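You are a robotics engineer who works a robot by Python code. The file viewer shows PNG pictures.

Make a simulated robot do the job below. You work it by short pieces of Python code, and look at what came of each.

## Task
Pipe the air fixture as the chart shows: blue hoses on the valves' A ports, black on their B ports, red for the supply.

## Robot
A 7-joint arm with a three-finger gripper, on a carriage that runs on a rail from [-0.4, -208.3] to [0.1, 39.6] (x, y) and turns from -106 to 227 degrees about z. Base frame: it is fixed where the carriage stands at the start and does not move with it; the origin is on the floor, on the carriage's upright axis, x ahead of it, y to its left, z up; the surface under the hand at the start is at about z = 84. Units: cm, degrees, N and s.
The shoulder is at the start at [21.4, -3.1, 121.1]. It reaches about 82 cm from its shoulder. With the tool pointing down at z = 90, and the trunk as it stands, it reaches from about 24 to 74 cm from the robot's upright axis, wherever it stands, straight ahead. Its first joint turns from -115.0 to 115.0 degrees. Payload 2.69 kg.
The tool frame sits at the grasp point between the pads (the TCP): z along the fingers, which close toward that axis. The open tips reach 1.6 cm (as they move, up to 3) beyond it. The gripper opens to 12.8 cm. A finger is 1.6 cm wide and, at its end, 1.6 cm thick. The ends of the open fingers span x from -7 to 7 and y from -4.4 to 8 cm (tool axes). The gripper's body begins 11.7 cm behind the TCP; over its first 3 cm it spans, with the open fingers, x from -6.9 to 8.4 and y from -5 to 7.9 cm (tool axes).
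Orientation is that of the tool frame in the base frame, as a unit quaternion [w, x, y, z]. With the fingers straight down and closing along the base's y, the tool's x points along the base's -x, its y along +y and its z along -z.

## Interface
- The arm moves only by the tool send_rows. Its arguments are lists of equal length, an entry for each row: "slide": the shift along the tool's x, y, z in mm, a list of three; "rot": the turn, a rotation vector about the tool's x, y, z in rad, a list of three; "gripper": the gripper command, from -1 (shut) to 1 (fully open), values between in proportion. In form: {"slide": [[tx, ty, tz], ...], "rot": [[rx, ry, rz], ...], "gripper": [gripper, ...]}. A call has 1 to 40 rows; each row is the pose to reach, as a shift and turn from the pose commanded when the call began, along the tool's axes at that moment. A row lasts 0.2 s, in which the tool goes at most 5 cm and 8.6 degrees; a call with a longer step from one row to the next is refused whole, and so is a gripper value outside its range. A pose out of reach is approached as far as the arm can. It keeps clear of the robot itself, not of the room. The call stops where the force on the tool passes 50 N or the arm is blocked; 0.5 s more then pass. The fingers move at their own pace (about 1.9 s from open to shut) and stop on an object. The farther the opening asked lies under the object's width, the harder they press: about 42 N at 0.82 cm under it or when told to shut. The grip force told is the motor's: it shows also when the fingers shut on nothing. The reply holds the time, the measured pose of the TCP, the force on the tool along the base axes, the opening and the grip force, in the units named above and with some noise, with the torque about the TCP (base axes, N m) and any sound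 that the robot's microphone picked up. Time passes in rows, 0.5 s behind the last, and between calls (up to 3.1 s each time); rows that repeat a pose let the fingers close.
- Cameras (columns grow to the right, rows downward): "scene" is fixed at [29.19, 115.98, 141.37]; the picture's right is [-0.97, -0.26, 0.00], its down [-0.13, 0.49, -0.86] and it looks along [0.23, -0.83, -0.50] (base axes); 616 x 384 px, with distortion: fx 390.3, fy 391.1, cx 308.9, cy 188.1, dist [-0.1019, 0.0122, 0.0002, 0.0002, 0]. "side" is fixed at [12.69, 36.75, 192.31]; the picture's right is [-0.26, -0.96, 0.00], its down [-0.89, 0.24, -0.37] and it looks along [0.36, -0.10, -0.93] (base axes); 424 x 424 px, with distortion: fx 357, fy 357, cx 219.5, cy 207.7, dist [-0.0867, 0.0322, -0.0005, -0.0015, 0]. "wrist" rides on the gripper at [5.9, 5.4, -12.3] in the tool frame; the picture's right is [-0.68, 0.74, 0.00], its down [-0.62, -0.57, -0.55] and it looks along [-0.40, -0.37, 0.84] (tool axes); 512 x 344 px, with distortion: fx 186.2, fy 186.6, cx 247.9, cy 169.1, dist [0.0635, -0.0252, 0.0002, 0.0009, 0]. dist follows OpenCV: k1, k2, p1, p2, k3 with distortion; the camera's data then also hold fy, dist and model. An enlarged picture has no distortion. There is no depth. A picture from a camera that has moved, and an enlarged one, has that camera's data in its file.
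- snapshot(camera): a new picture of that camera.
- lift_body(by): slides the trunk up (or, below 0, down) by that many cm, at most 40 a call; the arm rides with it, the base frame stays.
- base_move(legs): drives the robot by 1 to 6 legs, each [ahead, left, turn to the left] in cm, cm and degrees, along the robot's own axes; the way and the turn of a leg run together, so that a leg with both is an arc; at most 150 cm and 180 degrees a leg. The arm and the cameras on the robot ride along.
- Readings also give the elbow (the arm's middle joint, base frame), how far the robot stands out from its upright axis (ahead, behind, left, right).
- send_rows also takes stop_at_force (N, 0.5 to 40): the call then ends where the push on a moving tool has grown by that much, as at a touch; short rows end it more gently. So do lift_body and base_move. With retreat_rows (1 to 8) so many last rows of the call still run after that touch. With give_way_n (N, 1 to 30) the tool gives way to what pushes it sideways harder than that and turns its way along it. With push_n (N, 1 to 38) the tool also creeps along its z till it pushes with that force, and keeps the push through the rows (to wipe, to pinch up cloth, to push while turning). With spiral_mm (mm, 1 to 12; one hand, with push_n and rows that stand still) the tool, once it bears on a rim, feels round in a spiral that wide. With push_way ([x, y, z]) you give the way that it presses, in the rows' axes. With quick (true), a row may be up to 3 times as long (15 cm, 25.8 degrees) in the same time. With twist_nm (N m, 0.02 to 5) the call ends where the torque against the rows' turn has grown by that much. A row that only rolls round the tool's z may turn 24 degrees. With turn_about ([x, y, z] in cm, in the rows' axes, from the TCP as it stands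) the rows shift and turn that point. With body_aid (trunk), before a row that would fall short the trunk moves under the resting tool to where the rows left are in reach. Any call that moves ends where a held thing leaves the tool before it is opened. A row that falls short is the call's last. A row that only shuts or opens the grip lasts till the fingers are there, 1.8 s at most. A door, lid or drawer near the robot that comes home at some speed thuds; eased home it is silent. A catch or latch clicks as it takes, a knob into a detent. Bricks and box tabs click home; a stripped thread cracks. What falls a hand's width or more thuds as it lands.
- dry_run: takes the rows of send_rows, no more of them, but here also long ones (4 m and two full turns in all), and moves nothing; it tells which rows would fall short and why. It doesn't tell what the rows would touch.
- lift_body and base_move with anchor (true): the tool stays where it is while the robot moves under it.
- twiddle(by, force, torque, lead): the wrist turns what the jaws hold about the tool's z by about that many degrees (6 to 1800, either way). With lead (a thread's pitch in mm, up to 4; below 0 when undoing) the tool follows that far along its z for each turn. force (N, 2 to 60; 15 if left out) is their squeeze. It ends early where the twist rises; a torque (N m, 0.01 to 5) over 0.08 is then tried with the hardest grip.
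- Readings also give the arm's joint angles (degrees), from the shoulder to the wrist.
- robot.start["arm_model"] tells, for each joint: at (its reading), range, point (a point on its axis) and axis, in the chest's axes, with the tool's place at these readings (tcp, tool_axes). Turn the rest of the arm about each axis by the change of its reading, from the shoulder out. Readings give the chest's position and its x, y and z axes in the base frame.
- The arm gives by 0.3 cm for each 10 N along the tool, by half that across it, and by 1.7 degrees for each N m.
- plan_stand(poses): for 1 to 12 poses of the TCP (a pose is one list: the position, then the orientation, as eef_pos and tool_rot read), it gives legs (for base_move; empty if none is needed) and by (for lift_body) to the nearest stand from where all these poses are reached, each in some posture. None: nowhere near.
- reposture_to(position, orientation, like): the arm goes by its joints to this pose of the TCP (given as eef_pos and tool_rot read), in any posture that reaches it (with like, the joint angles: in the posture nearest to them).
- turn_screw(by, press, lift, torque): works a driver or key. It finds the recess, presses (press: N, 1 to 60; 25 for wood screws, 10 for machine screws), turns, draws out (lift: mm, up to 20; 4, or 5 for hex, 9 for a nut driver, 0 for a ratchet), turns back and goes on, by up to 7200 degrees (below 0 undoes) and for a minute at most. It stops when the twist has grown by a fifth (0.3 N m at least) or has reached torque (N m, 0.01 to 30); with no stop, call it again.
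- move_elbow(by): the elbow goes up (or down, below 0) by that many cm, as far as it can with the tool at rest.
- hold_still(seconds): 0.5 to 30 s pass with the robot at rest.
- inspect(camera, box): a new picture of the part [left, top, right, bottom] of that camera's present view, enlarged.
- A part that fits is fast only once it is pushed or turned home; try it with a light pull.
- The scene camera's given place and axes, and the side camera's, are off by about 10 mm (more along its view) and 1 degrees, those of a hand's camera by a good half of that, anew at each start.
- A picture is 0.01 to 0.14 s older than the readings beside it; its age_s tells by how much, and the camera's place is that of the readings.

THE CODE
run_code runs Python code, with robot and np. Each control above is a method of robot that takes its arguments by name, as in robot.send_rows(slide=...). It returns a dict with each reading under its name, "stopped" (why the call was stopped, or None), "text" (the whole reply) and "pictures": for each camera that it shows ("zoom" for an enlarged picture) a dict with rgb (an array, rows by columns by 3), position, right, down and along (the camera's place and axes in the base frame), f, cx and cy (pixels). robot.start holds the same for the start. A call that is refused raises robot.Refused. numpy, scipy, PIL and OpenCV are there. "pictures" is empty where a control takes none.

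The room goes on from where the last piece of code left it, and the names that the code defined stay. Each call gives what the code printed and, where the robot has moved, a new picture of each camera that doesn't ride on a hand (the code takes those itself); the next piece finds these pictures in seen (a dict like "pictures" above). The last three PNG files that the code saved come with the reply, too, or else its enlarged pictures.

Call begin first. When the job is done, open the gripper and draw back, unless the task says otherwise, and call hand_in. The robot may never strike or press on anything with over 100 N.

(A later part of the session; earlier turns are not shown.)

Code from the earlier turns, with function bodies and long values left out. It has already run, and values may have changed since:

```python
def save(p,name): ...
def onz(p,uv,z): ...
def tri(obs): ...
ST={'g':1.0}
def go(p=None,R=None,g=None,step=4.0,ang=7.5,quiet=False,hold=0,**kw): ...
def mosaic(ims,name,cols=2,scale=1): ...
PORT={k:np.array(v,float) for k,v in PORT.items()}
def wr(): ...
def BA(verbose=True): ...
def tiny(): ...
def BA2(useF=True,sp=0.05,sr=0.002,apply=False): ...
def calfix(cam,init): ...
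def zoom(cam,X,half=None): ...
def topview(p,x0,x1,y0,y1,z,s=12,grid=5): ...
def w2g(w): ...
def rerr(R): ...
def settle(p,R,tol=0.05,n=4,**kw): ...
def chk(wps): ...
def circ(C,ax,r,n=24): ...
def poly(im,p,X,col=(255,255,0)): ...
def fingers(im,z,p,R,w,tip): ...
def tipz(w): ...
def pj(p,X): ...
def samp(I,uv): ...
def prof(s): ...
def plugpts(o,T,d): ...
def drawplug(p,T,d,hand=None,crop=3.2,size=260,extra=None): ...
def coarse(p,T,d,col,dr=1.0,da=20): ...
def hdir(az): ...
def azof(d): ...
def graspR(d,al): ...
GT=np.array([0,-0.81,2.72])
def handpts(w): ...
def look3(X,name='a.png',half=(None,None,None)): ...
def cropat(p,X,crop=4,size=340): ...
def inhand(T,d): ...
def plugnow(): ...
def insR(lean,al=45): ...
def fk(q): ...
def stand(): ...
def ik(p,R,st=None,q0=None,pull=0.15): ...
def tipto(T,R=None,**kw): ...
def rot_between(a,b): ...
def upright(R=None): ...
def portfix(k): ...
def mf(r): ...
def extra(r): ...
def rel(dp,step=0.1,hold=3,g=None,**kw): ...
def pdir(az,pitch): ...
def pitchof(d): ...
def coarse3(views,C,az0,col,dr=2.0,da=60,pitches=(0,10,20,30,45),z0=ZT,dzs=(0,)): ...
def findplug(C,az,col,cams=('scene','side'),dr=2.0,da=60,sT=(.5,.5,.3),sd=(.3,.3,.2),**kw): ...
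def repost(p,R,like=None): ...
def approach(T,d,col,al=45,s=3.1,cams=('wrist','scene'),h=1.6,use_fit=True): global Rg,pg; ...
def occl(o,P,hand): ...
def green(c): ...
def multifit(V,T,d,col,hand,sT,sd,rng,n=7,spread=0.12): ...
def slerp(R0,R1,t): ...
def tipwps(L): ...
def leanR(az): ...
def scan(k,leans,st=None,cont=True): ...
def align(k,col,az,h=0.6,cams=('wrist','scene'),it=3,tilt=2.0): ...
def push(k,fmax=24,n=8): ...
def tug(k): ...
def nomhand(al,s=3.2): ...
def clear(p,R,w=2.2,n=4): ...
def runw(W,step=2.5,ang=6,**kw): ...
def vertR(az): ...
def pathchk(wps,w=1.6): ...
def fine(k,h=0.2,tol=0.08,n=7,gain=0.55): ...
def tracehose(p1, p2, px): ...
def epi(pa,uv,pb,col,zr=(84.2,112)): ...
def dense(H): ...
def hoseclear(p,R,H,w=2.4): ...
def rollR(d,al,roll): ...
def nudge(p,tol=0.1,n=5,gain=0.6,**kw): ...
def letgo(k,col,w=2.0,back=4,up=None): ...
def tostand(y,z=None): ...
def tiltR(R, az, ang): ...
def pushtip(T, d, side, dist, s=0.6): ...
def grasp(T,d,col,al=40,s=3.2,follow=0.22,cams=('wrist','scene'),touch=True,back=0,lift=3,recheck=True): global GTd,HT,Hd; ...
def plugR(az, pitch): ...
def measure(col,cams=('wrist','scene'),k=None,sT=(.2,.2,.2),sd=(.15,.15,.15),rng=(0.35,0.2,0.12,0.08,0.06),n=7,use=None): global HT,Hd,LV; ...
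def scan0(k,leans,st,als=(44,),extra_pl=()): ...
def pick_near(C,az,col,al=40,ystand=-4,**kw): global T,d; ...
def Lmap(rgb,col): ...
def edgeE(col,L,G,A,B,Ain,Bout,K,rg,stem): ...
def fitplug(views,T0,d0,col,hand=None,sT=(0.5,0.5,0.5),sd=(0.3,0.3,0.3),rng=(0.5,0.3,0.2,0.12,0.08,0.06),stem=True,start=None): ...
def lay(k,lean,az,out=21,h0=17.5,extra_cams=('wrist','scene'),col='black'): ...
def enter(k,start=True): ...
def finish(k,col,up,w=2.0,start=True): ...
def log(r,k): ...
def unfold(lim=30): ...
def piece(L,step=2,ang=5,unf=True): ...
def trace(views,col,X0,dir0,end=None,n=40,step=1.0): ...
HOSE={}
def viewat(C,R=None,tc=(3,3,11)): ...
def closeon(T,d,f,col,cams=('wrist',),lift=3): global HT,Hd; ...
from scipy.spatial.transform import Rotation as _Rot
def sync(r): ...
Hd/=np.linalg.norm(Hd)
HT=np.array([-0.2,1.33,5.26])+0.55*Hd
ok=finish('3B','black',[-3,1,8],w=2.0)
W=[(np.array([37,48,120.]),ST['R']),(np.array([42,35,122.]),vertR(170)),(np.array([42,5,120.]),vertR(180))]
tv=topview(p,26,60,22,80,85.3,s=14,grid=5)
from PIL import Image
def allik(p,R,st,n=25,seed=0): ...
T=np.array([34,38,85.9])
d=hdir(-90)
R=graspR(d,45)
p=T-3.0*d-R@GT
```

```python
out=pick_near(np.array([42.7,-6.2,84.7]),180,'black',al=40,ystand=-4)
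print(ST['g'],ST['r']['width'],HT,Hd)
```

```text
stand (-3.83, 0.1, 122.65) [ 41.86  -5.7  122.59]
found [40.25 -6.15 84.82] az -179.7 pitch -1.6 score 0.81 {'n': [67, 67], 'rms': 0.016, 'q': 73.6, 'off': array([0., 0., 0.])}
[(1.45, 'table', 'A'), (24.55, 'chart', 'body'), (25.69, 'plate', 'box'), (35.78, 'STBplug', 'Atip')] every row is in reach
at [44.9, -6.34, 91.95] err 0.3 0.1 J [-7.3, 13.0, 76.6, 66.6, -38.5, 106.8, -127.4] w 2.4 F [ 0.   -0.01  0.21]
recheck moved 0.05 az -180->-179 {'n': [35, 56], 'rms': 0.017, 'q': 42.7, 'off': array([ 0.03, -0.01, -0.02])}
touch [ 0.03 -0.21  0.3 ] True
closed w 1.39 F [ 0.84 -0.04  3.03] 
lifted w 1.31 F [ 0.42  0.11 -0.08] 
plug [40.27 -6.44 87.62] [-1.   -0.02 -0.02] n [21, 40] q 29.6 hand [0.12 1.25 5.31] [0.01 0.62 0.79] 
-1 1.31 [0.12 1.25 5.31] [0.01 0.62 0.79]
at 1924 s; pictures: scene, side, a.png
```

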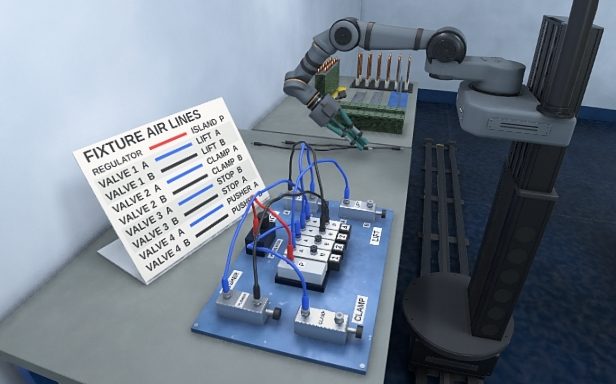

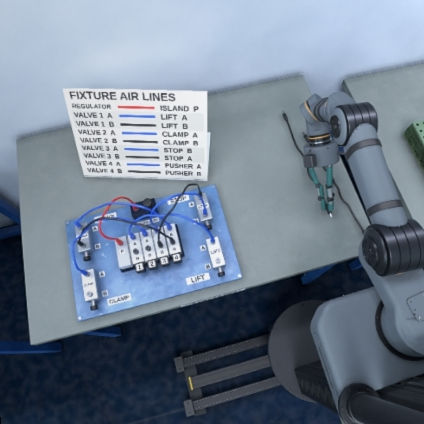

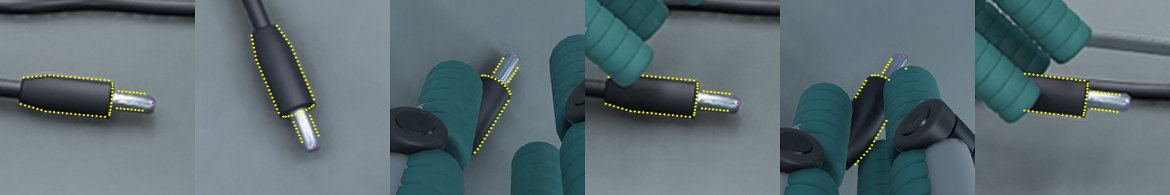

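```python
L=[([40,-3,98],plugR(178,15)),([44,8,115],plugR(150,45)),([44,16,122],plugR(120,65))]
ok=piece(L)
print(ok, plugnow(), stand())
```

```text
at tip [ 44.09  16.06 122.13] J [-52.5, 25.8, 3.3, 86.5, -47.6, 108.3, -37.8] w 1.31 F [ 0.1  -0.1   0.13]
True (array([ 44.09,  16.06, 122.13]), array([-0.21,  0.37, -0.91])) (-3.91, 0.1, 122.8)
at 1935 s; pictures: scene, side
```

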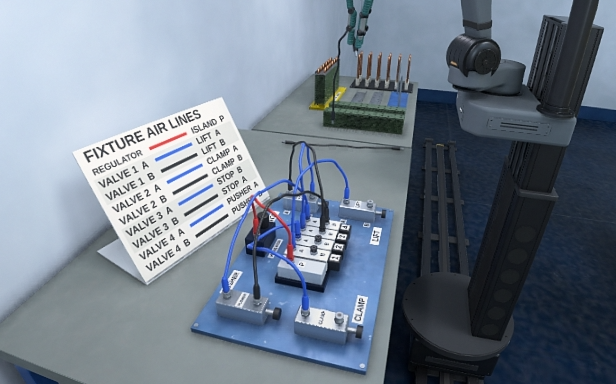

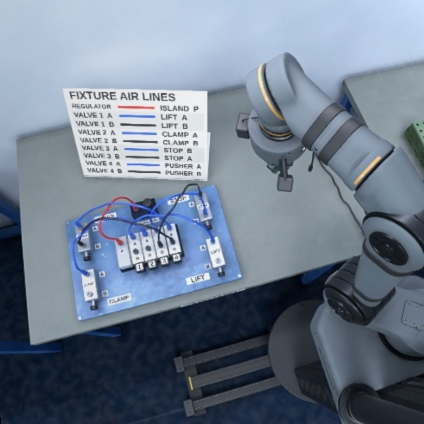

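```python
L=[([36,26,123],leanR(92))]
ok=piece(L)
print(ok, plugnow(), stand())
robot.hold_still(seconds=2)
p1=zoom('scene',[37,15,108],70)
p2=zoom('side',[37,15,105],70)
```

```text
elbow [-52.5, 25.8, 3.3, 86.5, -47.6, 108.3, -37.8] None
CANNOT [36, 26, 123] would fall short: row 7 (row 7: joint 6 at its end (1 is at the shoulder); short by 1.6 cm and 4.0 degrees; the last pose is in reach with the trunk moved by 5.0 cm; with body_aid the robot looks for 
False (array([ 44.09,  16.06, 122.13]), array([-0.21,  0.37, -0.91])) (-3.91, 0.1, 122.8)
at 1941 s; pictures: scene, side, 1949_zoom.png, 1950_zoom.png
```

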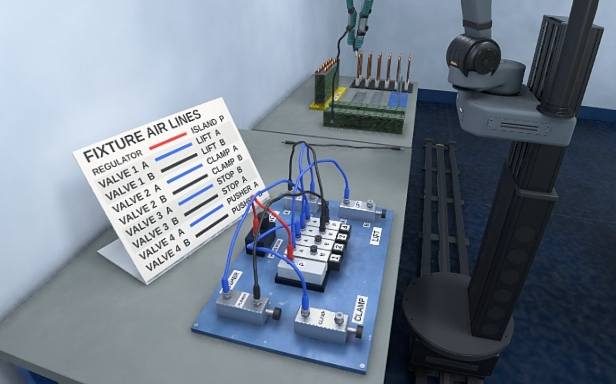

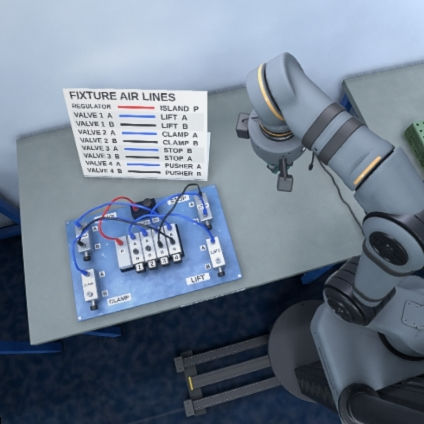

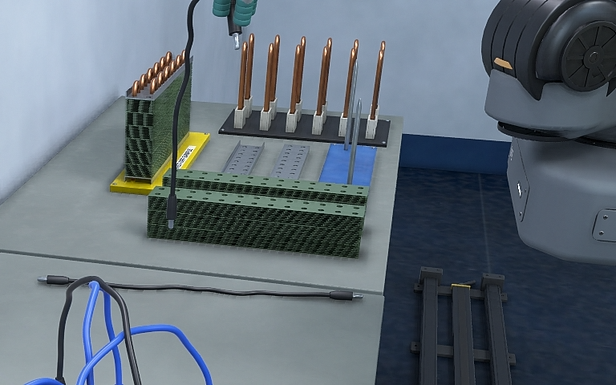

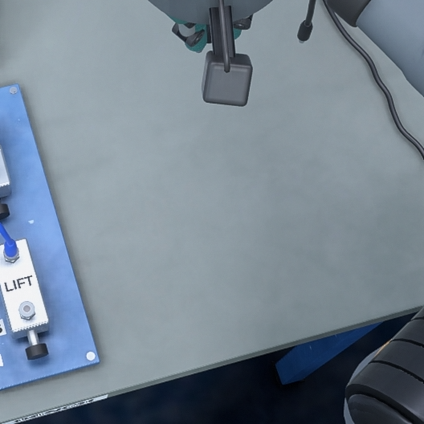

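```python
print(ST['r']['trunk travel left (down, up)'])
def tipik(T,R,st,q0=None):
    p=np.array(T,float)-R@HT
    return ik(p,R,st,q0)
q0=np.array(ST['r']['joint angles'])
for T,st in [([36,26,123],(-4,0,133)),([36,26,123],(4,0,133)),([36,26,123],(4,0,124)),([35,50,120],(28,0,124)),([35,50,120],(28,0,133)),([35,52,103],(28,0,124)),([35,52,103],(38,0,124)),([36,69.6,91],(38,0,124)),([36,69.6,91],(38,0,133))]:
    q,e=tipik(T,leanR(92),st,q0); print(T,st,np.round(q),round(e,2))
fe=tri([(p1,(171,228)),(p2,(303,40))]); print(fe, plugnow())
```

```text
[-84.4, 14.6]
[36, 26, 123] (-4, 0, 133) [-58.  -1.  34.  77. -65. 128.  14.] 0.0
[36, 26, 123] (4, 0, 133) [-56.   3.  20. 100. -59. 111.  22.] 0.0
[36, 26, 123] (4, 0, 124) [-61.  10.  17.  82. -80. 141.  -6.] 0.0
[35, 50, 120] (28, 0, 124) [-60.   6.  16.  91. -70. 130.   7.] 0.0
[35, 50, 120] (28, 0, 133) [-57.   1.  22. 105. -54. 103.  30.] 0.0
[35, 52, 103] (28, 0, 124) [-56.  -1.  34. 107. -47.  87.  43.] 0.0
[35, 52, 103] (38, 0, 124) [-57.  12.  23. 129. -50.  71.  48.] 0.0
[36, 69.6, 91] (38, 0, 124) [-56.  -5.  61.  83. -44.  84.  48.] 0.0
[36, 69.6, 91] (38, 0, 133) [-56.  -6.  76.  74. -42.  77.  53.] 0.0
(array([53.52, -1.77, 97.19]), [0.06462394253200364, 0.06462394253200433]) (array([ 44.09,  16.06, 122.13]), array([-0.21,  0.37, -0.91]))
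at 1941 s; pictures: none, as the robot has not moved
```

```python
r=robot.base_move(legs=[[0,10,0]],anchor=True); sync(r); print(r['stopped'],r['joint angles'])
r=robot.lift_body(by=6,anchor=True); sync(r); print(r['stopped'],r['joint angles'])
L=[([35,27,121],leanR(92))]
ok=piece(L)
print(ok, plugnow(), stand())
robot.hold_still(seconds=2)
p1=zoom('scene',[35,12,100],50)
p2=zoom('side',[35,12,100],50)
```

```text
None [-44.3, 34.0, -5.6, 96.5, -43.8, 101.8, -50.5]
None [-46.2, 36.8, -5.1, 110.2, -36.9, 83.5, -40.7]
at tip [ 35.05  27.15 121.21] J [-72.7, 25.7, 18.7, 95.6, -64.3, 115.7, 12.2] w 1.31 F [-0.1  -0.31  0.31]
True (array([ 35.05,  27.15, 121.21]), array([-0., -0., -1.])) (5.9, -0.1, 128.64)
at 1956 s; pictures: scene, side, 1958_zoom.png, 1959_zoom.png
```

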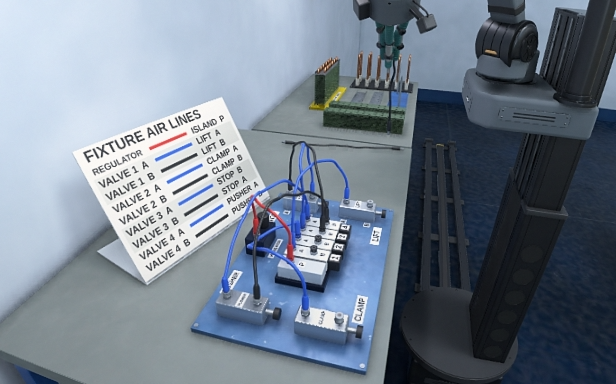

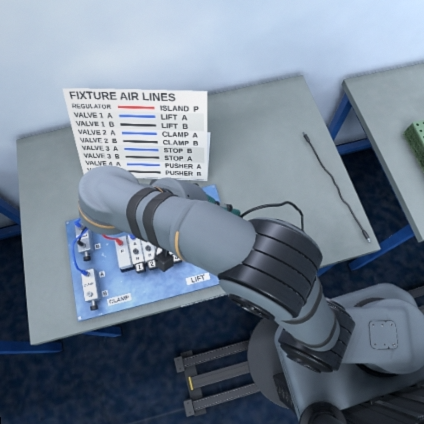

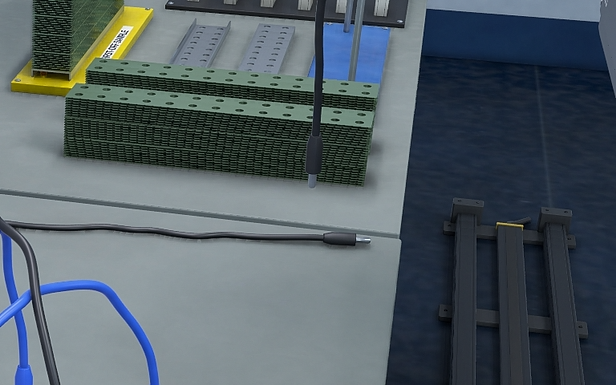

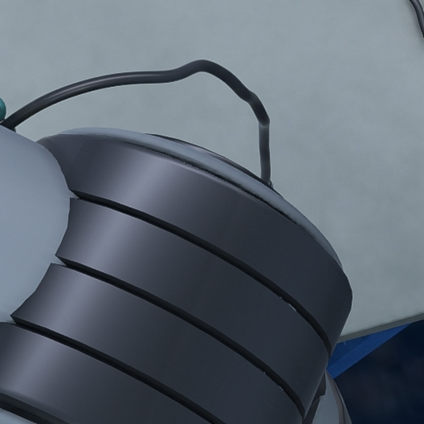

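```python
p3=zoom('wrist',[35,9,101],70)
pw=wr(); save(pw,'w1.png')
for z in (98,100,102,104): print(z,onz(p1,(312,187),z))
```

```text
98 [34.74  5.19 98.  ]
100 [ 34.49  10.23 100.  ]
102 [ 34.24  15.28 102.  ]
104 [ 33.99  20.32 104.  ]
at 1958 s; pictures: w1.png
```

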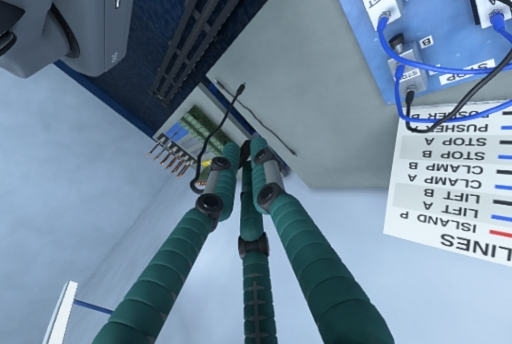

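```python
fe=tri([(p1,(312,187)),(pw,(243,84))]); print(fe, plugnow())
import dis
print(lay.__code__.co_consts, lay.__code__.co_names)
```

```text
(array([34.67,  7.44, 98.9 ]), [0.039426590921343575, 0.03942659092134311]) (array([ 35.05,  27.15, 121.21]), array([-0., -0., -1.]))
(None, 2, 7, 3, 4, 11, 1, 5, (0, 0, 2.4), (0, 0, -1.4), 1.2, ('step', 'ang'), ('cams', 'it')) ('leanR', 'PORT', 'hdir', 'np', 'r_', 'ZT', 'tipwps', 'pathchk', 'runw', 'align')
at 1958 s; pictures: none, as the robot has not moved
```

```python
tostand(37)
ok=piece([([34,58.7,113],leanR(91))])
robot.hold_still(seconds=2)
print(plugnow(),stand())
p1=zoom('scene',[34,39,91],50)
pw=wr(); save(pw,'w1.png')
p3=zoom('wrist',[34,39,91],60)
```

```text
stand (37.62, -0.1, 128.47) [ 35.3   61.09 126.21]
at tip [ 33.72  58.42 112.99] J [-76.3, 29.5, 24.4, 108.1, -53.9, 93.2, 30.9] w 1.31 F [ 0.15  0.05 -0.22]
(array([ 33.72,  58.42, 112.99]), array([-0.,  0., -1.])) (37.59, -0.1, 128.47)
at 1971 s; pictures: scene, side, w1.png
```

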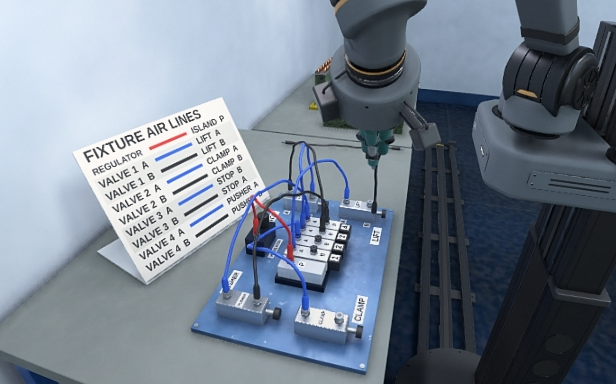

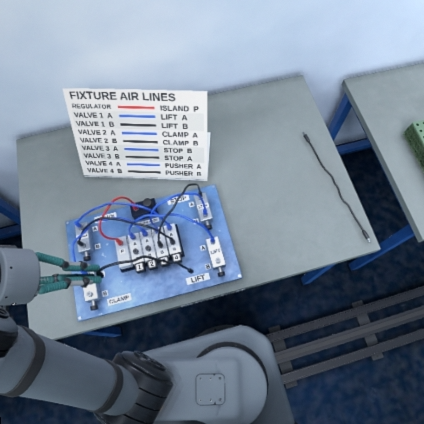

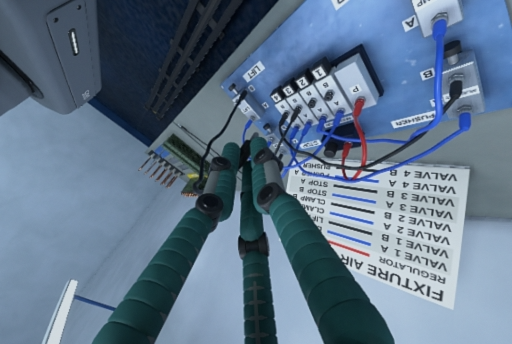

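```python
R=leanR(91)
ok=piece([([34,58.5,108],R),([34,60,104.5],R),([34.2,63,101],R)],step=1.2)
p1=zoom('scene',[34,42,89],50)
p2=zoom('side',[34,42,89],50)
```

```text
at tip [ 34.35  62.71 101.06] J [-77.6, 27.2, 45.8, 102.3, -48.1, 76.7, 46.6] w 1.31 F [-0.14 -0.17  0.01]
at 1981 s; pictures: scene, side, 1981_zoom.png, 1982_zoom.png
```

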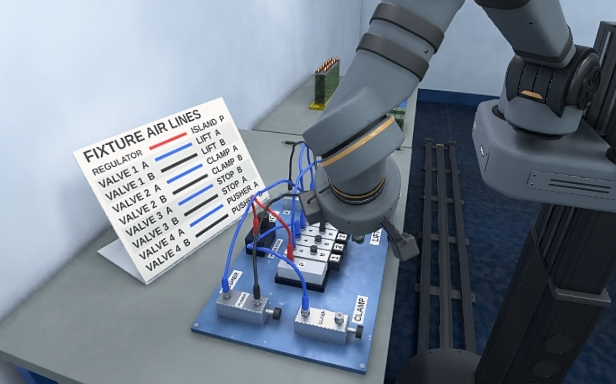

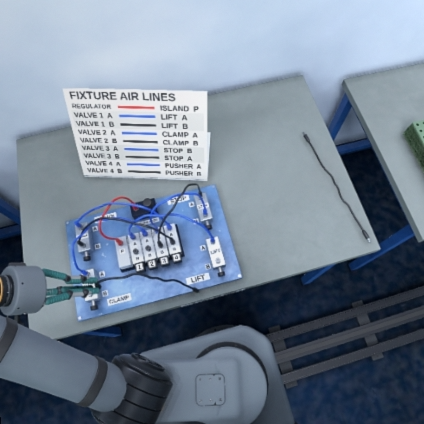

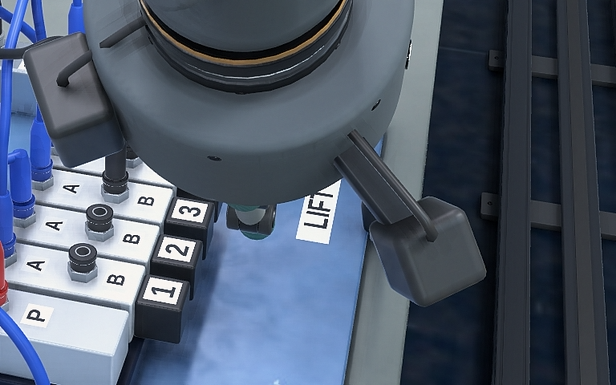

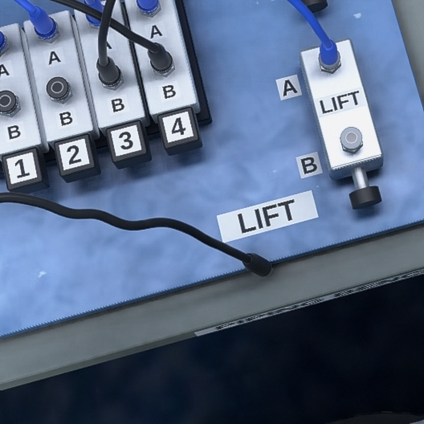

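```python
ok=piece([([34.5,59,110],R),([37,58,111],R)],step=1.5)
robot.hold_still(seconds=2)
p2=zoom('side',[35,42,89],45)
p1=zoom('scene',[35,39,89],40)
pw=wr(); save(pw,'w1.png')
```

```text
at tip [ 37.06  58.12 111.02] J [-74.3, 30.8, 29.6, 104.4, -54.7, 90.3, 31.1] w 1.31 F [ 0.28 -0.01  0.19]
at 1991 s; pictures: scene, side, w1.png
```

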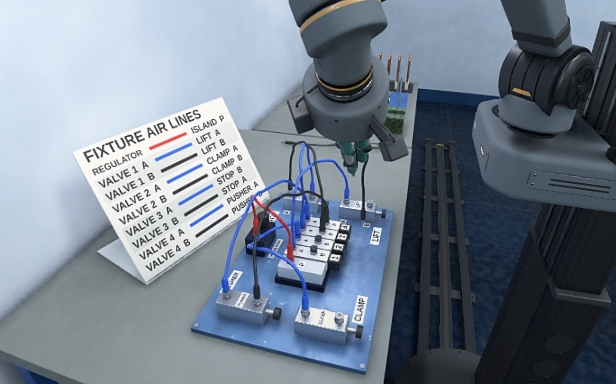

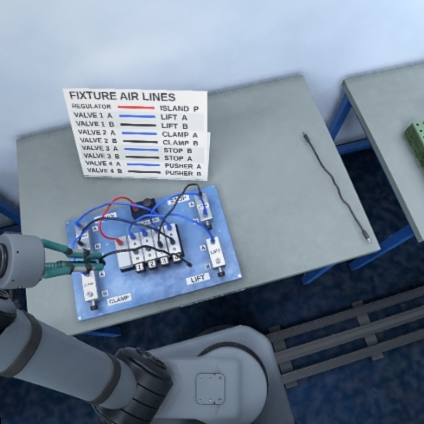

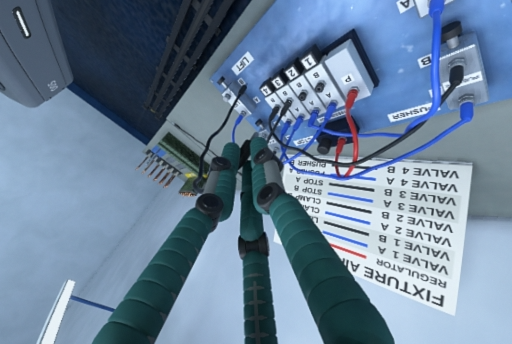

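```python
ims=[cropat(p1,[35,39,89],crop=8,size=400),cropat(p2,[35,39,89],crop=8,size=400)]
save(p1,'a.png'); save(p2,'b.png')
```

```text
at 1991 s; pictures: a.png, b.png
```

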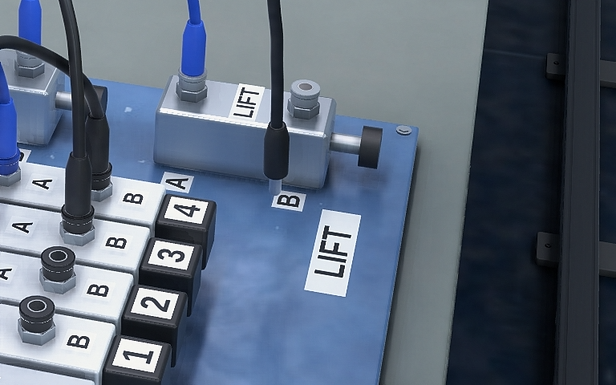

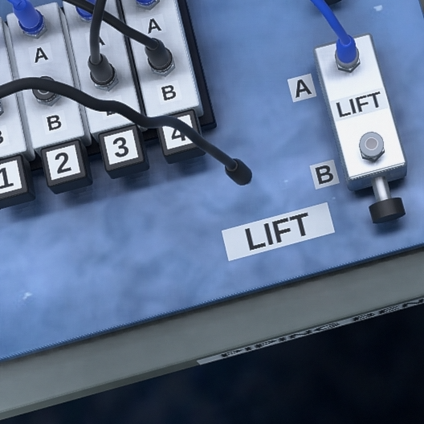

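```python
fe,_=tri([(p1,(276,197)),(p2,(243,180))]); T0,_=plugnow(); off=fe-T0; print(fe,off)
land=np.array([35.0,36.3,85.3])-off
print(land)
ok=piece([(land+[0,0,1.5],R),(land+[0,0,-0.4],R),(land+[0,3.0,-2.2],R),(land+[0,6,-5.5],R)],step=1.0)
p2=zoom('side',[35,42,89],45)
```

```text
[36.29 39.91 88.92] [ -0.76 -18.21 -22.1 ]
[ 35.76  54.51 107.4 ]
at tip [ 35.61  60.38 101.92] J [-76.8, 30.2, 43.7, 104.9, -49.6, 75.1, 45.8] w 1.31 F [-0.12  0.04  0.11]
at 2002 s; pictures: scene, side, 2003_zoom.png
```

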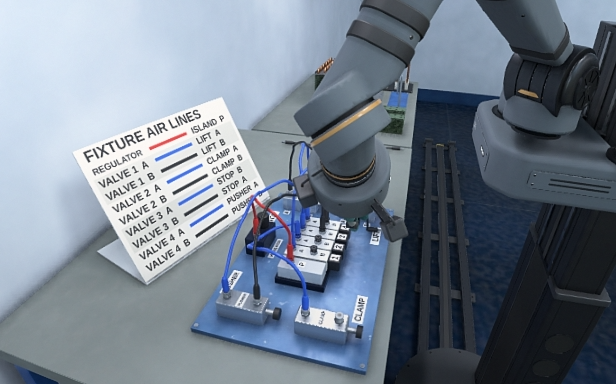

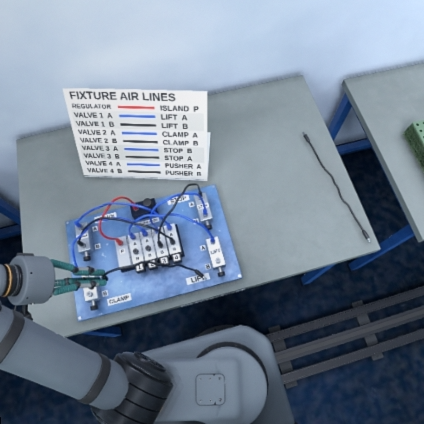

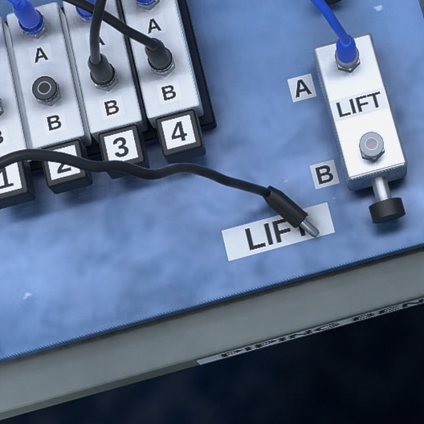

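```python
ok=piece([([34,65,99],R),([33,70,96.5],R)],step=1.0)
p2=zoom('side',[35,44,89],50)
pw=wr(); save(pw,'w1.png'); save(p2,'b.png')
```

```text
at tip [33.03 69.91 96.56] J [-77.0, 19.1, 59.7, 83.1, -45.5, 85.1, 45.6] w 1.31 F [-0.28  0.18 -0.07]
at 2010 s; pictures: scene, side, w1.png, b.png
```

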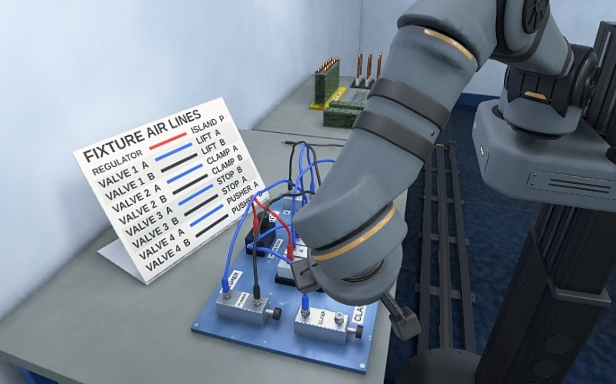

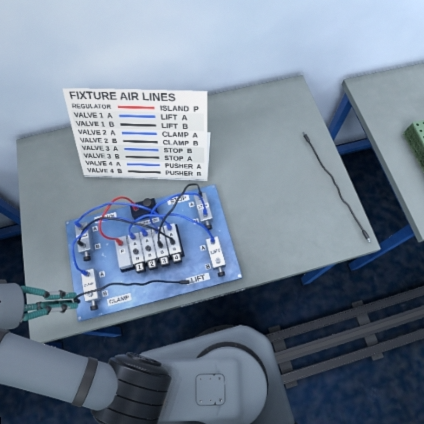

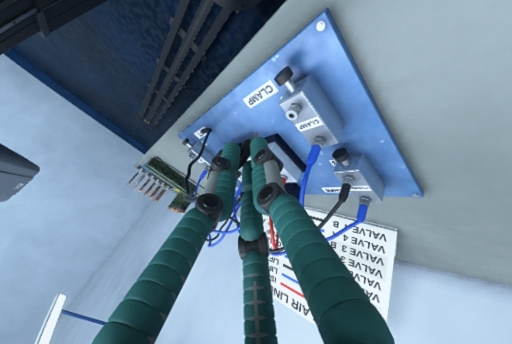

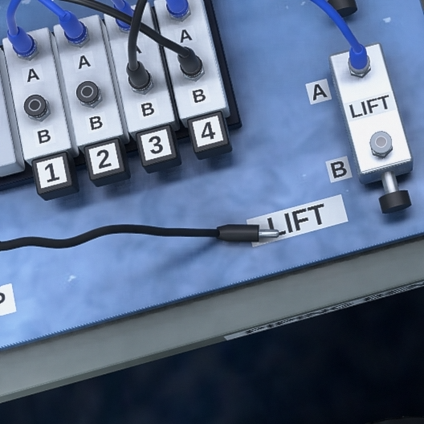

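```python
P=np.array(PORT['CLB'])
ok=piece([(P+[-1.5,0.5,3.0],R),(P+[0,0,2.4],R)],step=1.0)
a=align('CLB','black',91,cams=('wrist','side'),it=3)
mosaic(a,'ov.png',cols=2,scale=2)
```

```text
at tip [36.05 69.64 92.73] J [-73.6, 18.3, 67.0, 76.9, -46.1, 82.9, 45.2] w 1.31 F [ 0.24  0.09 -0.09]
plug [0.03 0.31 0.65] [-0.    0.08 -1.  ] n [16, 27] q 25.7 hand [-0.    1.44  4.99] [0.02 0.68 0.73]  portseen [ 0.07  0.11 -0.1 ] s=0.72
plug [-0.07 -0.12  0.64] [ 0.    0.02 -1.  ] n [21, 30] q 28.6 hand [-0.01  1.59  5.1 ] [0.02 0.69 0.72]  portseen [-0.02  0.02 -0.04] s=0.77
plug [-0.02  0.16  0.67] [-0.02  0.01 -1.  ] n [12, 32] q 22.7 hand [0.08 1.66 5.13] [0.04 0.7  0.71]  portseen [0.09 0.03 0.  ] s=0.78
lean 91 alpha 45 [(0.98, 'CLB', 'Ctip'), (1.79, 'CL', 'Ctip'), (2.35, 'CLr', 'Ctip'), (3.3, 'CLAplug', 'Atip')] F [-0.55 -0.38 -0.08]
at 2031 s; pictures: scene, side, ov.png
```

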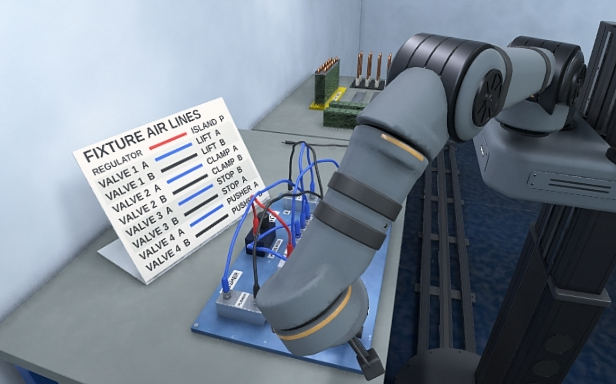

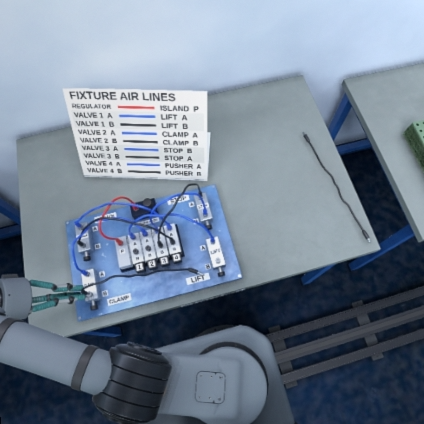

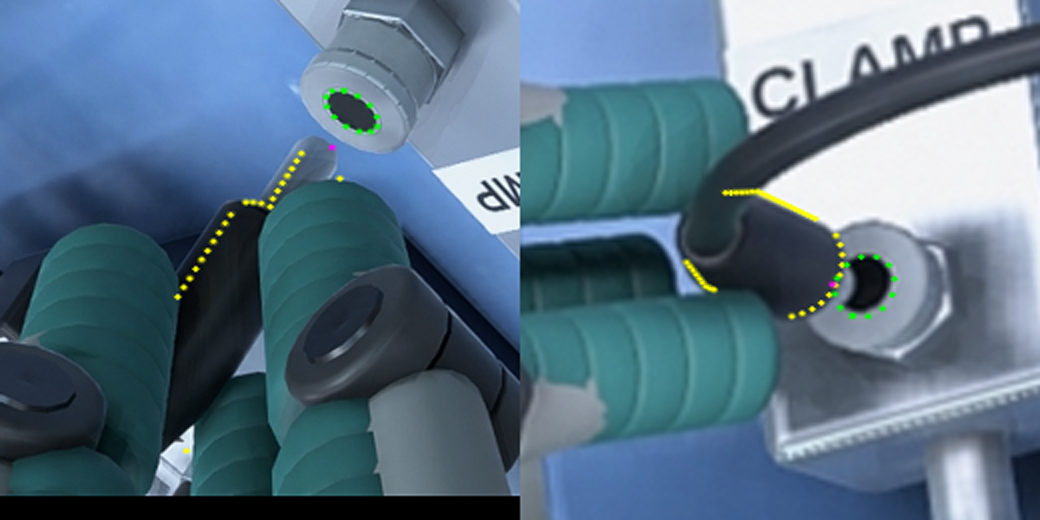

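```python
HT=HT+np.array([0.10,-0.11,0]); 
a=measure('black',cams=('wrist','side'),k='CLB')
a=measure('black',cams=('wrist','side'),k='CLB')
mosaic(a,'ov.png',cols=2,scale=2)
```

```text
plug [-0.07  0.09  0.72] [-0.    0.01 -1.  ] n [20, 31] q 30.3 hand [0.12 1.57 5.15] [0.02 0.7  0.71]  portseen [0.09 0.03 0.  ] s=0.78
plug [-0.07  0.09  0.73] [-0.    0.02 -1.  ] n [22, 32] q 32.5 hand [0.13 1.57 5.14] [0.02 0.71 0.71]  portseen [0.09 0.03 0.  ] s=0.79
at 2036 s; pictures: ov.png
```

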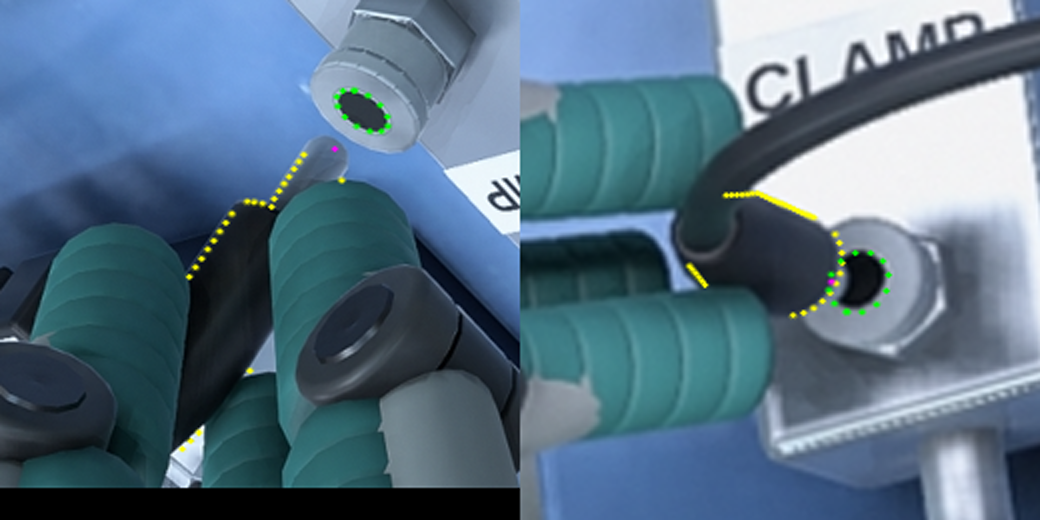

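```python
ok=finish('CLB','black',[0,2,14],w=2.3)
print(ok, ST['p'])
p2=zoom('side',[35,48,89],70)
```

```text
fine 6 [0.15 0.04 0.23] [ 0.    0.43 -0.2 ]
tip [-0.07  0.03 -0.  ] F [0.  0.1 0.1] w 1.31 
tip [-0.03 -0.15 -0.15] F [-0.1 -0.1 -0.1] w 1.31 
tip [-0.02  0.05 -0.48] F [ 1.  -0.1  2. ] w 1.31 
tip [-0.09 -0.03 -0.55] F [ 1.1 -0.1  4.1] w 1.31 
tip [-0.18 -0.09 -0.79] F [-0.3 -0.6  4.3] w 1.31 
tip [-0.12  0.01 -1.12] F [-0.4  0.   9.5] w 1.31 
tip [-0.04 -0.07 -1.14] F [ 0.4  0.3 13.5] w 1.31 
tip [-0.   -0.04 -1.55] F [ 0.2 -0.4 11.9] w 1.31 heard: snap
tip [-0.   -0.03 -1.59] F [ 0.9  0.1 16.9] w 1.31 
tip [-0.   -0.01 -1.58] F [-1.2 -0.5 -3.7] w 1.31 
holds
open F [-0.07 -0.24  0.42] back F [-0.47  0.01  0.  ] 
up F [-0.39 -0.23  0.15] 
True [ 36.28  77.06 111.68]
at 2075 s; pictures: scene, side, 2065_zoom.png
```

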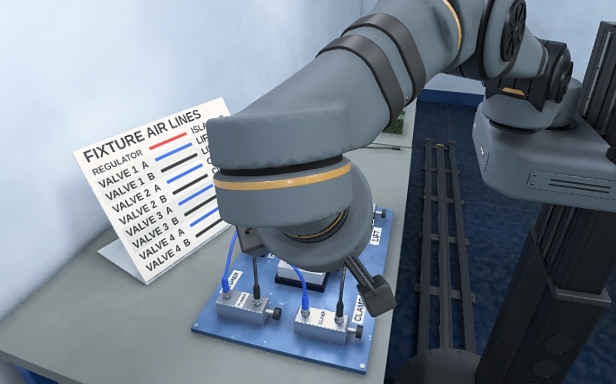

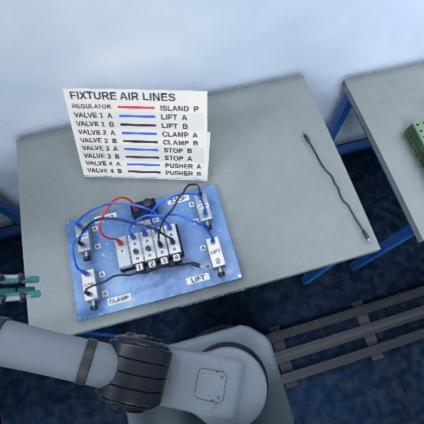

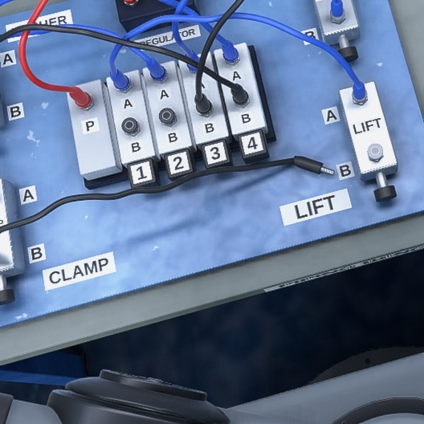

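```python
W=[(np.array([36,72,120.]),ST['R']),(np.array([38,62,120.]),vertR(120))]
if pathchk(W,2.3):
    runw(W,step=3.5,ang=7)
    tostand(14)
    W=[(np.array([34,36,114.]),vertR(190))]
    if pathchk(W,2.3):
        runw(W,step=3.5,ang=7)
p1=zoom('scene',[36,52,92],80)
pw=wr(); save(pw,'w1.png'); save(p1,'a.png')
```

```text
[(9.0, 'table', 'Ctip'), (16.56, 'CLBplug', 'Ctip'), (17.39, 'CLAplug', 'Ctip'), (23.77, 'Pplug', 'Atip')] every row is in reach
at [37.77, 61.73, 119.78] err 0.42 0.4 J [-49.3, 19.2, -0.6, 122.4, -19.1, 68.8, -18.9] w 2.3 F [-0.09  0.07  0.36]
stand (13.26, -0.4, 128.44) [ 37.85  37.23 120.07]
[(9.0, 'table', 'Ctip'), (18.28, 'LIAplug', 'Btip'), (19.2, '4Bplug', 'Atip')] every row is in reach
at [34.02, 36.27, 114.1] err 0.29 0.3 J [-40.3, 1.3, -1.8, 141.1, -12.8, 47.4, -73.6] w 2.3 F [-0.1   0.34  0.  ]
at 2085 s; pictures: scene, side, w1.png, a.png
```

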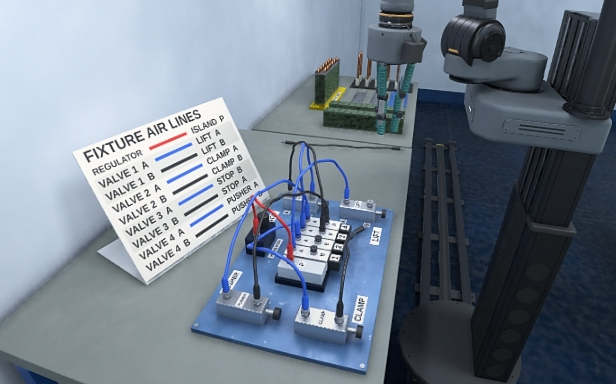

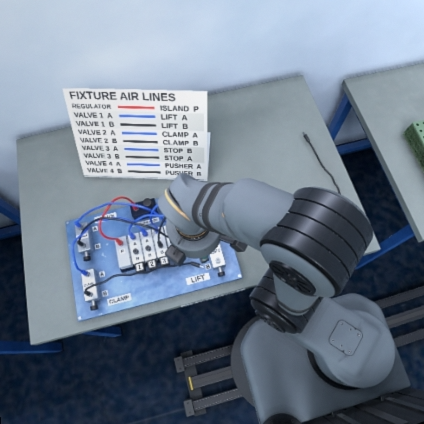

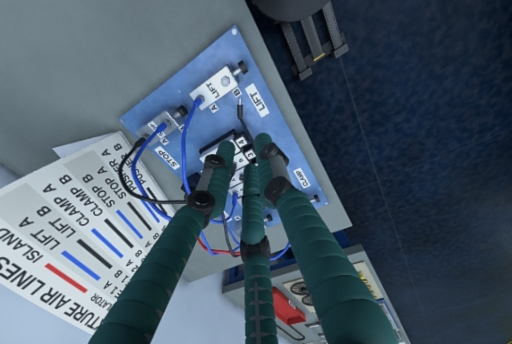

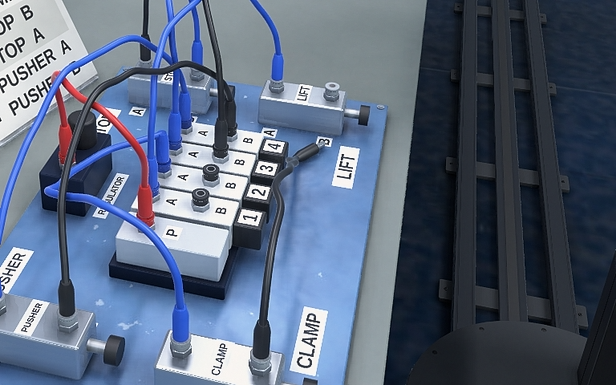

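```python
sp=np.array([(262,325),(268,280),(271,240),(277,215),(279,200),(277,184),(281,173),(291,163),(298,157),(322,145)],float)
dense=np.concatenate([np.linspace(sp[i],sp[i+1],15) for i in range(len(sp)-1)])
for uv in [(0,228),(50,205),(80,197),(125,192),(165,183),(200,172),(250,166),(295,160),(335,171)]:
    c=[]
    for s in dense:
        X,e=tri([(p1,s),(p2,uv)]); c.append((e[0],X,s))
    c.sort(key=lambda t:t[0]); print(uv,np.round(c[0][1],1),round(c[0][0],2),np.round(c[0][2]))
T2,d2,pics=findplug(np.array([37.2,37.6,85.9]),-125,'black',cams=('wrist','scene'),pitches=(0,10,20))
print(T2,d2)
```

```text
(0, 228) [36.5 65.8 97.7] 0.0 [271. 240.]
(50, 205) [36.8 60.6 99.9] 0.0 [282. 172.]
(80, 197) [37.2 58.4 98.2] 0.04 [281. 173.]
(125, 192) [37.7 55.3 93.8] 0.0 [278. 192.]
(165, 183) [37.6 51.5 93.7] 0.01 [287. 167.]
(200, 172) [38.8 48.7 89.4] 0.0 [277. 184.]
(250, 166) [38.3 43.9 88.4] 0.0 [290. 164.]
(295, 160) [39.8 39.6 79.7] 0.0 [278. 204.]
(335, 171) [41.1 35.6 63.2] 0.0 [267. 290.]
found [36.88 34.8  84.35] az -97.4 pitch 26.2 score 0.53 {'n': [13, 52], 'rms': 0.018, 'q': 30.7, 'off': array([0., 0., 0.])}
[36.88 34.8  84.35] [-0.11 -0.89 -0.44]
at 2085 s; pictures: 2079_zoom.png, 2080_zoom.png
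```

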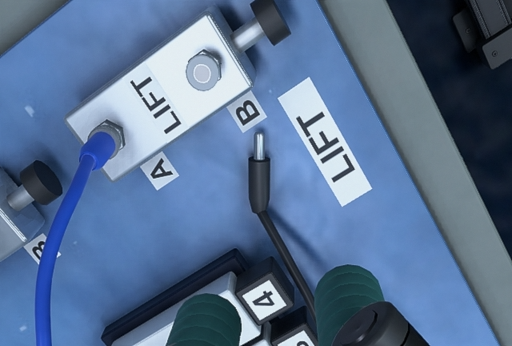

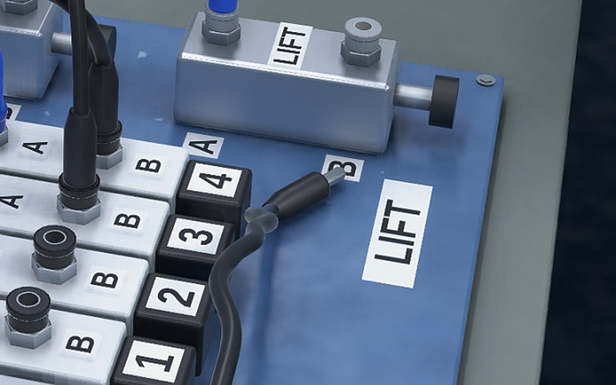

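```python
pz=pics[0] if isinstance(pics,list) else pics
print(type(pics), type(pz))
pz=zoom('wrist',[37,38,86],40)
save(pz,'a.png')
Rp=_Rot.from_rotvec([0,np.radians(-10),0]).as_matrix()@vertR(190)
print(Rp[:,2])
for c in [(42,38.3),(40.3,38.5),(38,39.2),(35.5,40.3)]:
    for dz in (0,):
        tipc=np.array([c[0],c[1],85.65])
        p=tipc-Rp@np.array([0,0,3.0])
        print(c,clear(p,Rp,0.0), hoseclear(p,Rp,HOSE['LIA'],0.0))
```

```text
<class 'list'> <class 'numpy.ndarray'>
[ 0.17  0.   -0.98]
Traceback (most recent call last):
  File "code164", line 11, in <module>
    print(c,clear(p,Rp,0.0), hoseclear(p,Rp,HOSE['LIA'],0.0))
                             ~~~~~~~~~^^^^^^^^^^^^^^^^^^^^^^
  File "code52", line 17, in hoseclear
    Q=(dense(H)-p)@R; rho=w/2+0.8; t=tipz(w); best=(9,'')
       ~~~~~^^^
TypeError: 'numpy.ndarray' object is not callable
at 2085 s; pictures: a.png
```

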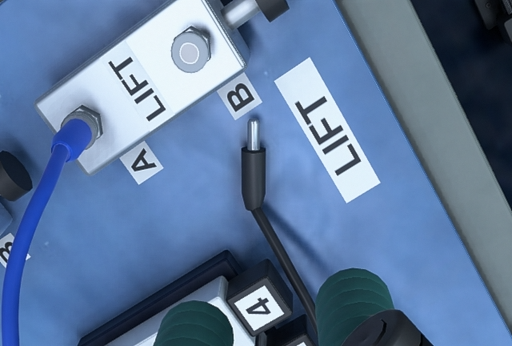

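```python
def dense(H,n=8):
    H=np.array(H,float)
    return np.concatenate([np.linspace(H[i],H[i+1],n) for i in range(len(H)-1)])
tipP=onz(pz,(254,118),85.7); rearP=onz(pz,(255,209),85.95); print(tipP,rearP,np.linalg.norm(tipP-rearP),azof(tipP-rearP))
print('coil corner',onz(pz,(268,260),89),onz(pz,(296,299),89),'base corner',onz(pz,(224,247),86.3))
print(tipz(0.0),tipz(1.2),tipz(2.35))
for cc in [(42,38.3),(40.3,38.5),(38,39.2),(35.5,40.3)]:
    tipc=np.array([cc[0],cc[1],85.75])
    pp=tipc-Rp@np.array([0,0,3.0])
    print(cc,clear(pp,Rp,0.0), hoseclear(pp,Rp,HOSE['LIA'],0.0))
print(HOSE['LIA'])
```

```text
[35.79 35.96 85.7 ] [38.19 39.68 85.95] 4.435088010555558 -122.71524118586073
coil corner [38.39 41.37 89.  ] [38.33 43.88 89.  ] base corner [40.61 40.42 86.3 ]
2.454356057317857 2.691221310052878 2.8518693594440396
(42, 38.3) [(0.47, 'isl', 'A'), (0.71, 'plate', 'Ctip'), (2.63, '4B', 'A'), (2.88, '4Bplug', 'A')] (0.04, 'body')
(40.3, 38.5) [(0.38, 'isl', 'A'), (0.71, 'plate', 'Ctip'), (3.38, 'LI', 'B'), (3.72, '4B', 'A')] (1.58, 'body')
(38, 39.2) [(0.58, 'isl', 'Atip'), (0.71, 'plate', 'Ctip'), (4.03, 'LI', 'B'), (4.79, 'LIB', 'B')] (3.9, 'body')
(35.5, 40.3) [(0.71, 'plate', 'Ctip'), (2.55, 'isl', 'Atip'), (4.87, 'table', 'C'), (5.08, 'LI', 'B')] (6.61, 'body')
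[[ 42.09  31.61  93.39]
 [ 42.16  31.63  94.39]
 [ 42.3   31.77  95.37]
 [ 42.45  32.03  96.32]
 [ 42.65  32.35  97.25]
 [ 42.85  32.76  98.14]
 [ 43.03  33.22  99.01]
 [ 43.2   33.68  99.88]
 [ 43.45  34.18 100.71]
 [ 43.72  34.66 101.54]
 [ 43.98  35.24 102.32]
 [ 44.28  36.02 102.86]
 [ 44.48  36.94 103.22]
 [ 44.66  37.86 103.55]
 [ 44.93  38.75 103.92]
 [ 45.18  39.65 104.29]
 [ 45.46  40.56 104.58]
 [ 45.71  41.5  104.83]
 [ 45.91  42.46 104.99]
 [ 45.97  43.46 105.08]
 [ 45.97  44.46 105.07]
 [ 46.03  45.45 105.11]
 [ 46.27  46.42 105.16]
 [ 46.58  47.37 105.09]
 [ 46.87  48.26 104.75]
 [ 46.85  49.11 104.21]
 [ 46.64  49.83 103.56]
 [ 46.47  50.57 102.9 ]
 [ 46.18  51.35 102.35]
 [ 46.08  52.02 101.61]
 [ 46.22  52.73 100.92]
 [ 46.45  53.31 100.14]
 [ 46.73  53.72  99.27]
 [ 47.09  53.93  98.36]
 [ 47.42  53.93  97.42]
 [ 47.72  53.9   96.47]
 [ 48.03  53.9   95.51]]
at 2085 s; pictures: none, as the robot has not moved
```

```python
Rp=_Rot.from_rotvec([0,np.radians(-15),0]).as_matrix()@vertR(190)
def ptip(x,y,z): return np.array([x,y,z])-Rp@np.array([0,0,2.46])
for cc in [(41.2,51.5,100),(41.2,51.5,91),(38,51.5,91),(35,51.5,91)]:
    pp=ptip(*cc); print(cc,clear(pp,Rp,0.0),hoseclear(pp,Rp,HOSE['LIA'],0.0), np.round(ik(pp,Rp,stand(),np.array(ST['r']['joint angles']))[0]))
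W=[(ptip(40,50,112),Rp),(ptip(41.2,51.5,100),Rp),(ptip(41.2,51.5,91),Rp),(ptip(35,51.5,91),Rp)]
print(pathchk(W,0.0))
```

```text
(41.2, 51.5, 100) [(6.62, '3Bplug', 'Btip'), (8.41, '2Aplug', 'Btip'), (8.69, '1Aplug', 'Atip'), (8.85, '4Bplug', 'Btip')] (3.65, 'B') [-55.   0.  35. 124. -50.  20.  -8.]
(41.2, 51.5, 91) [(1.2, 'isl', 'Ctip'), (1.46, '2B', 'Btip'), (2.19, '1B', 'Atip'), (3.41, '3Bplug', 'B')] (4.5, 'body') [-87.  47.  55. 111. -78.  12.  11.]
(38, 51.5, 91) [(1.81, 'isl', 'Atip'), (4.65, '2B', 'Btip'), (5.14, '1B', 'Atip'), (5.3, 'plate', 'Ctip')] (7.38, 'body') [-96.  55.  54. 113. -83.  11.  17.]
(35, 51.5, 91) [(3.36, 'isl', 'Btip'), (5.3, 'plate', 'Ctip'), (7.64, '2B', 'Btip'), (8.05, '1B', 'Atip')] (9, '') [-103.   60.   54.  114.  -90.   12.   26.]
[(1.2, 'isl', 'Ctip'), (1.46, '2B', 'Btip'), (2.19, '1B', 'Atip'), (3.71, '3Bplug', 'Btip')] every row is in reach
True
at 2085 s; pictures: scene, side
```

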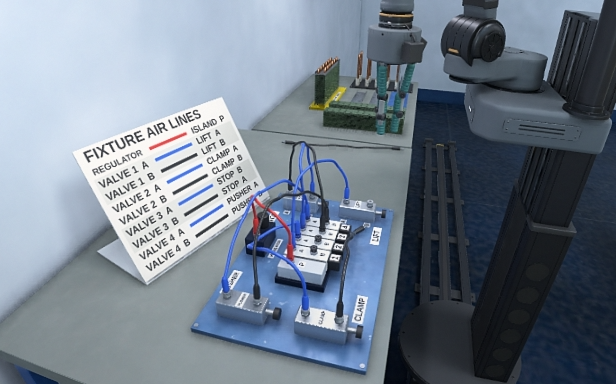

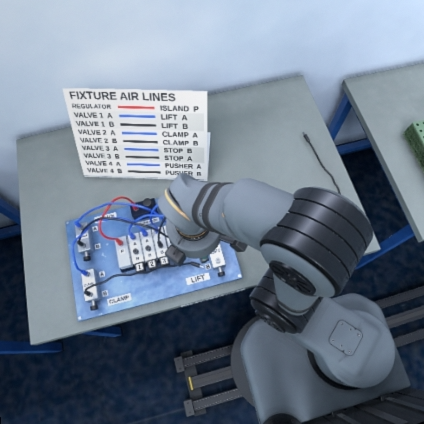

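```python
go(ST['p'],ST['R'],g=-1,hold=3,quiet=True)
runw(W[:2],step=3,ang=6)
go(ptip(41.3,51.5,91.2),Rp,step=1.0,stop_at_force=4)
go(ptip(36.0,51.5,91.2),Rp,step=0.6,stop_at_force=4)
p1=zoom('scene',[36,46,89],50)
pz=zoom('wrist',[36,40,86],60)
save(p1,'a.png'); save(pz,'b.png')
```

```text
at [40.55, 51.44, 102.32] err 0.08 0.1 J [-61.1, 9.8, 35.6, 123.7, -51.5, 18.3, -9.0] w 0.24 F [ 0.26 -0.22  0.02]
pos [40.88 51.41 93.6 ] F [-0.8  0.2  1. ] T [ 0.04 -0.02  0.02] w 0.24 gf 41.6 stop None J [-83.7  42.1  54.  112.8 -83.5  11.3  17.7]
   | joints allow a turn about the tool's z of: [210.0, -220.0]
pos [35.08 51.76 93.86] F [0.  0.9 0. ] T [ 0.04 -0.04 -0.03] w 0.24 gf 42.1 stop None J [-100.2   57.    53.3  114.7  -89.1   11.7   25.4]
   | joints allow a turn about the tool's z of: [180.0, -240.0]
at 2098 s; pictures: scene, side, a.png, b.png
```

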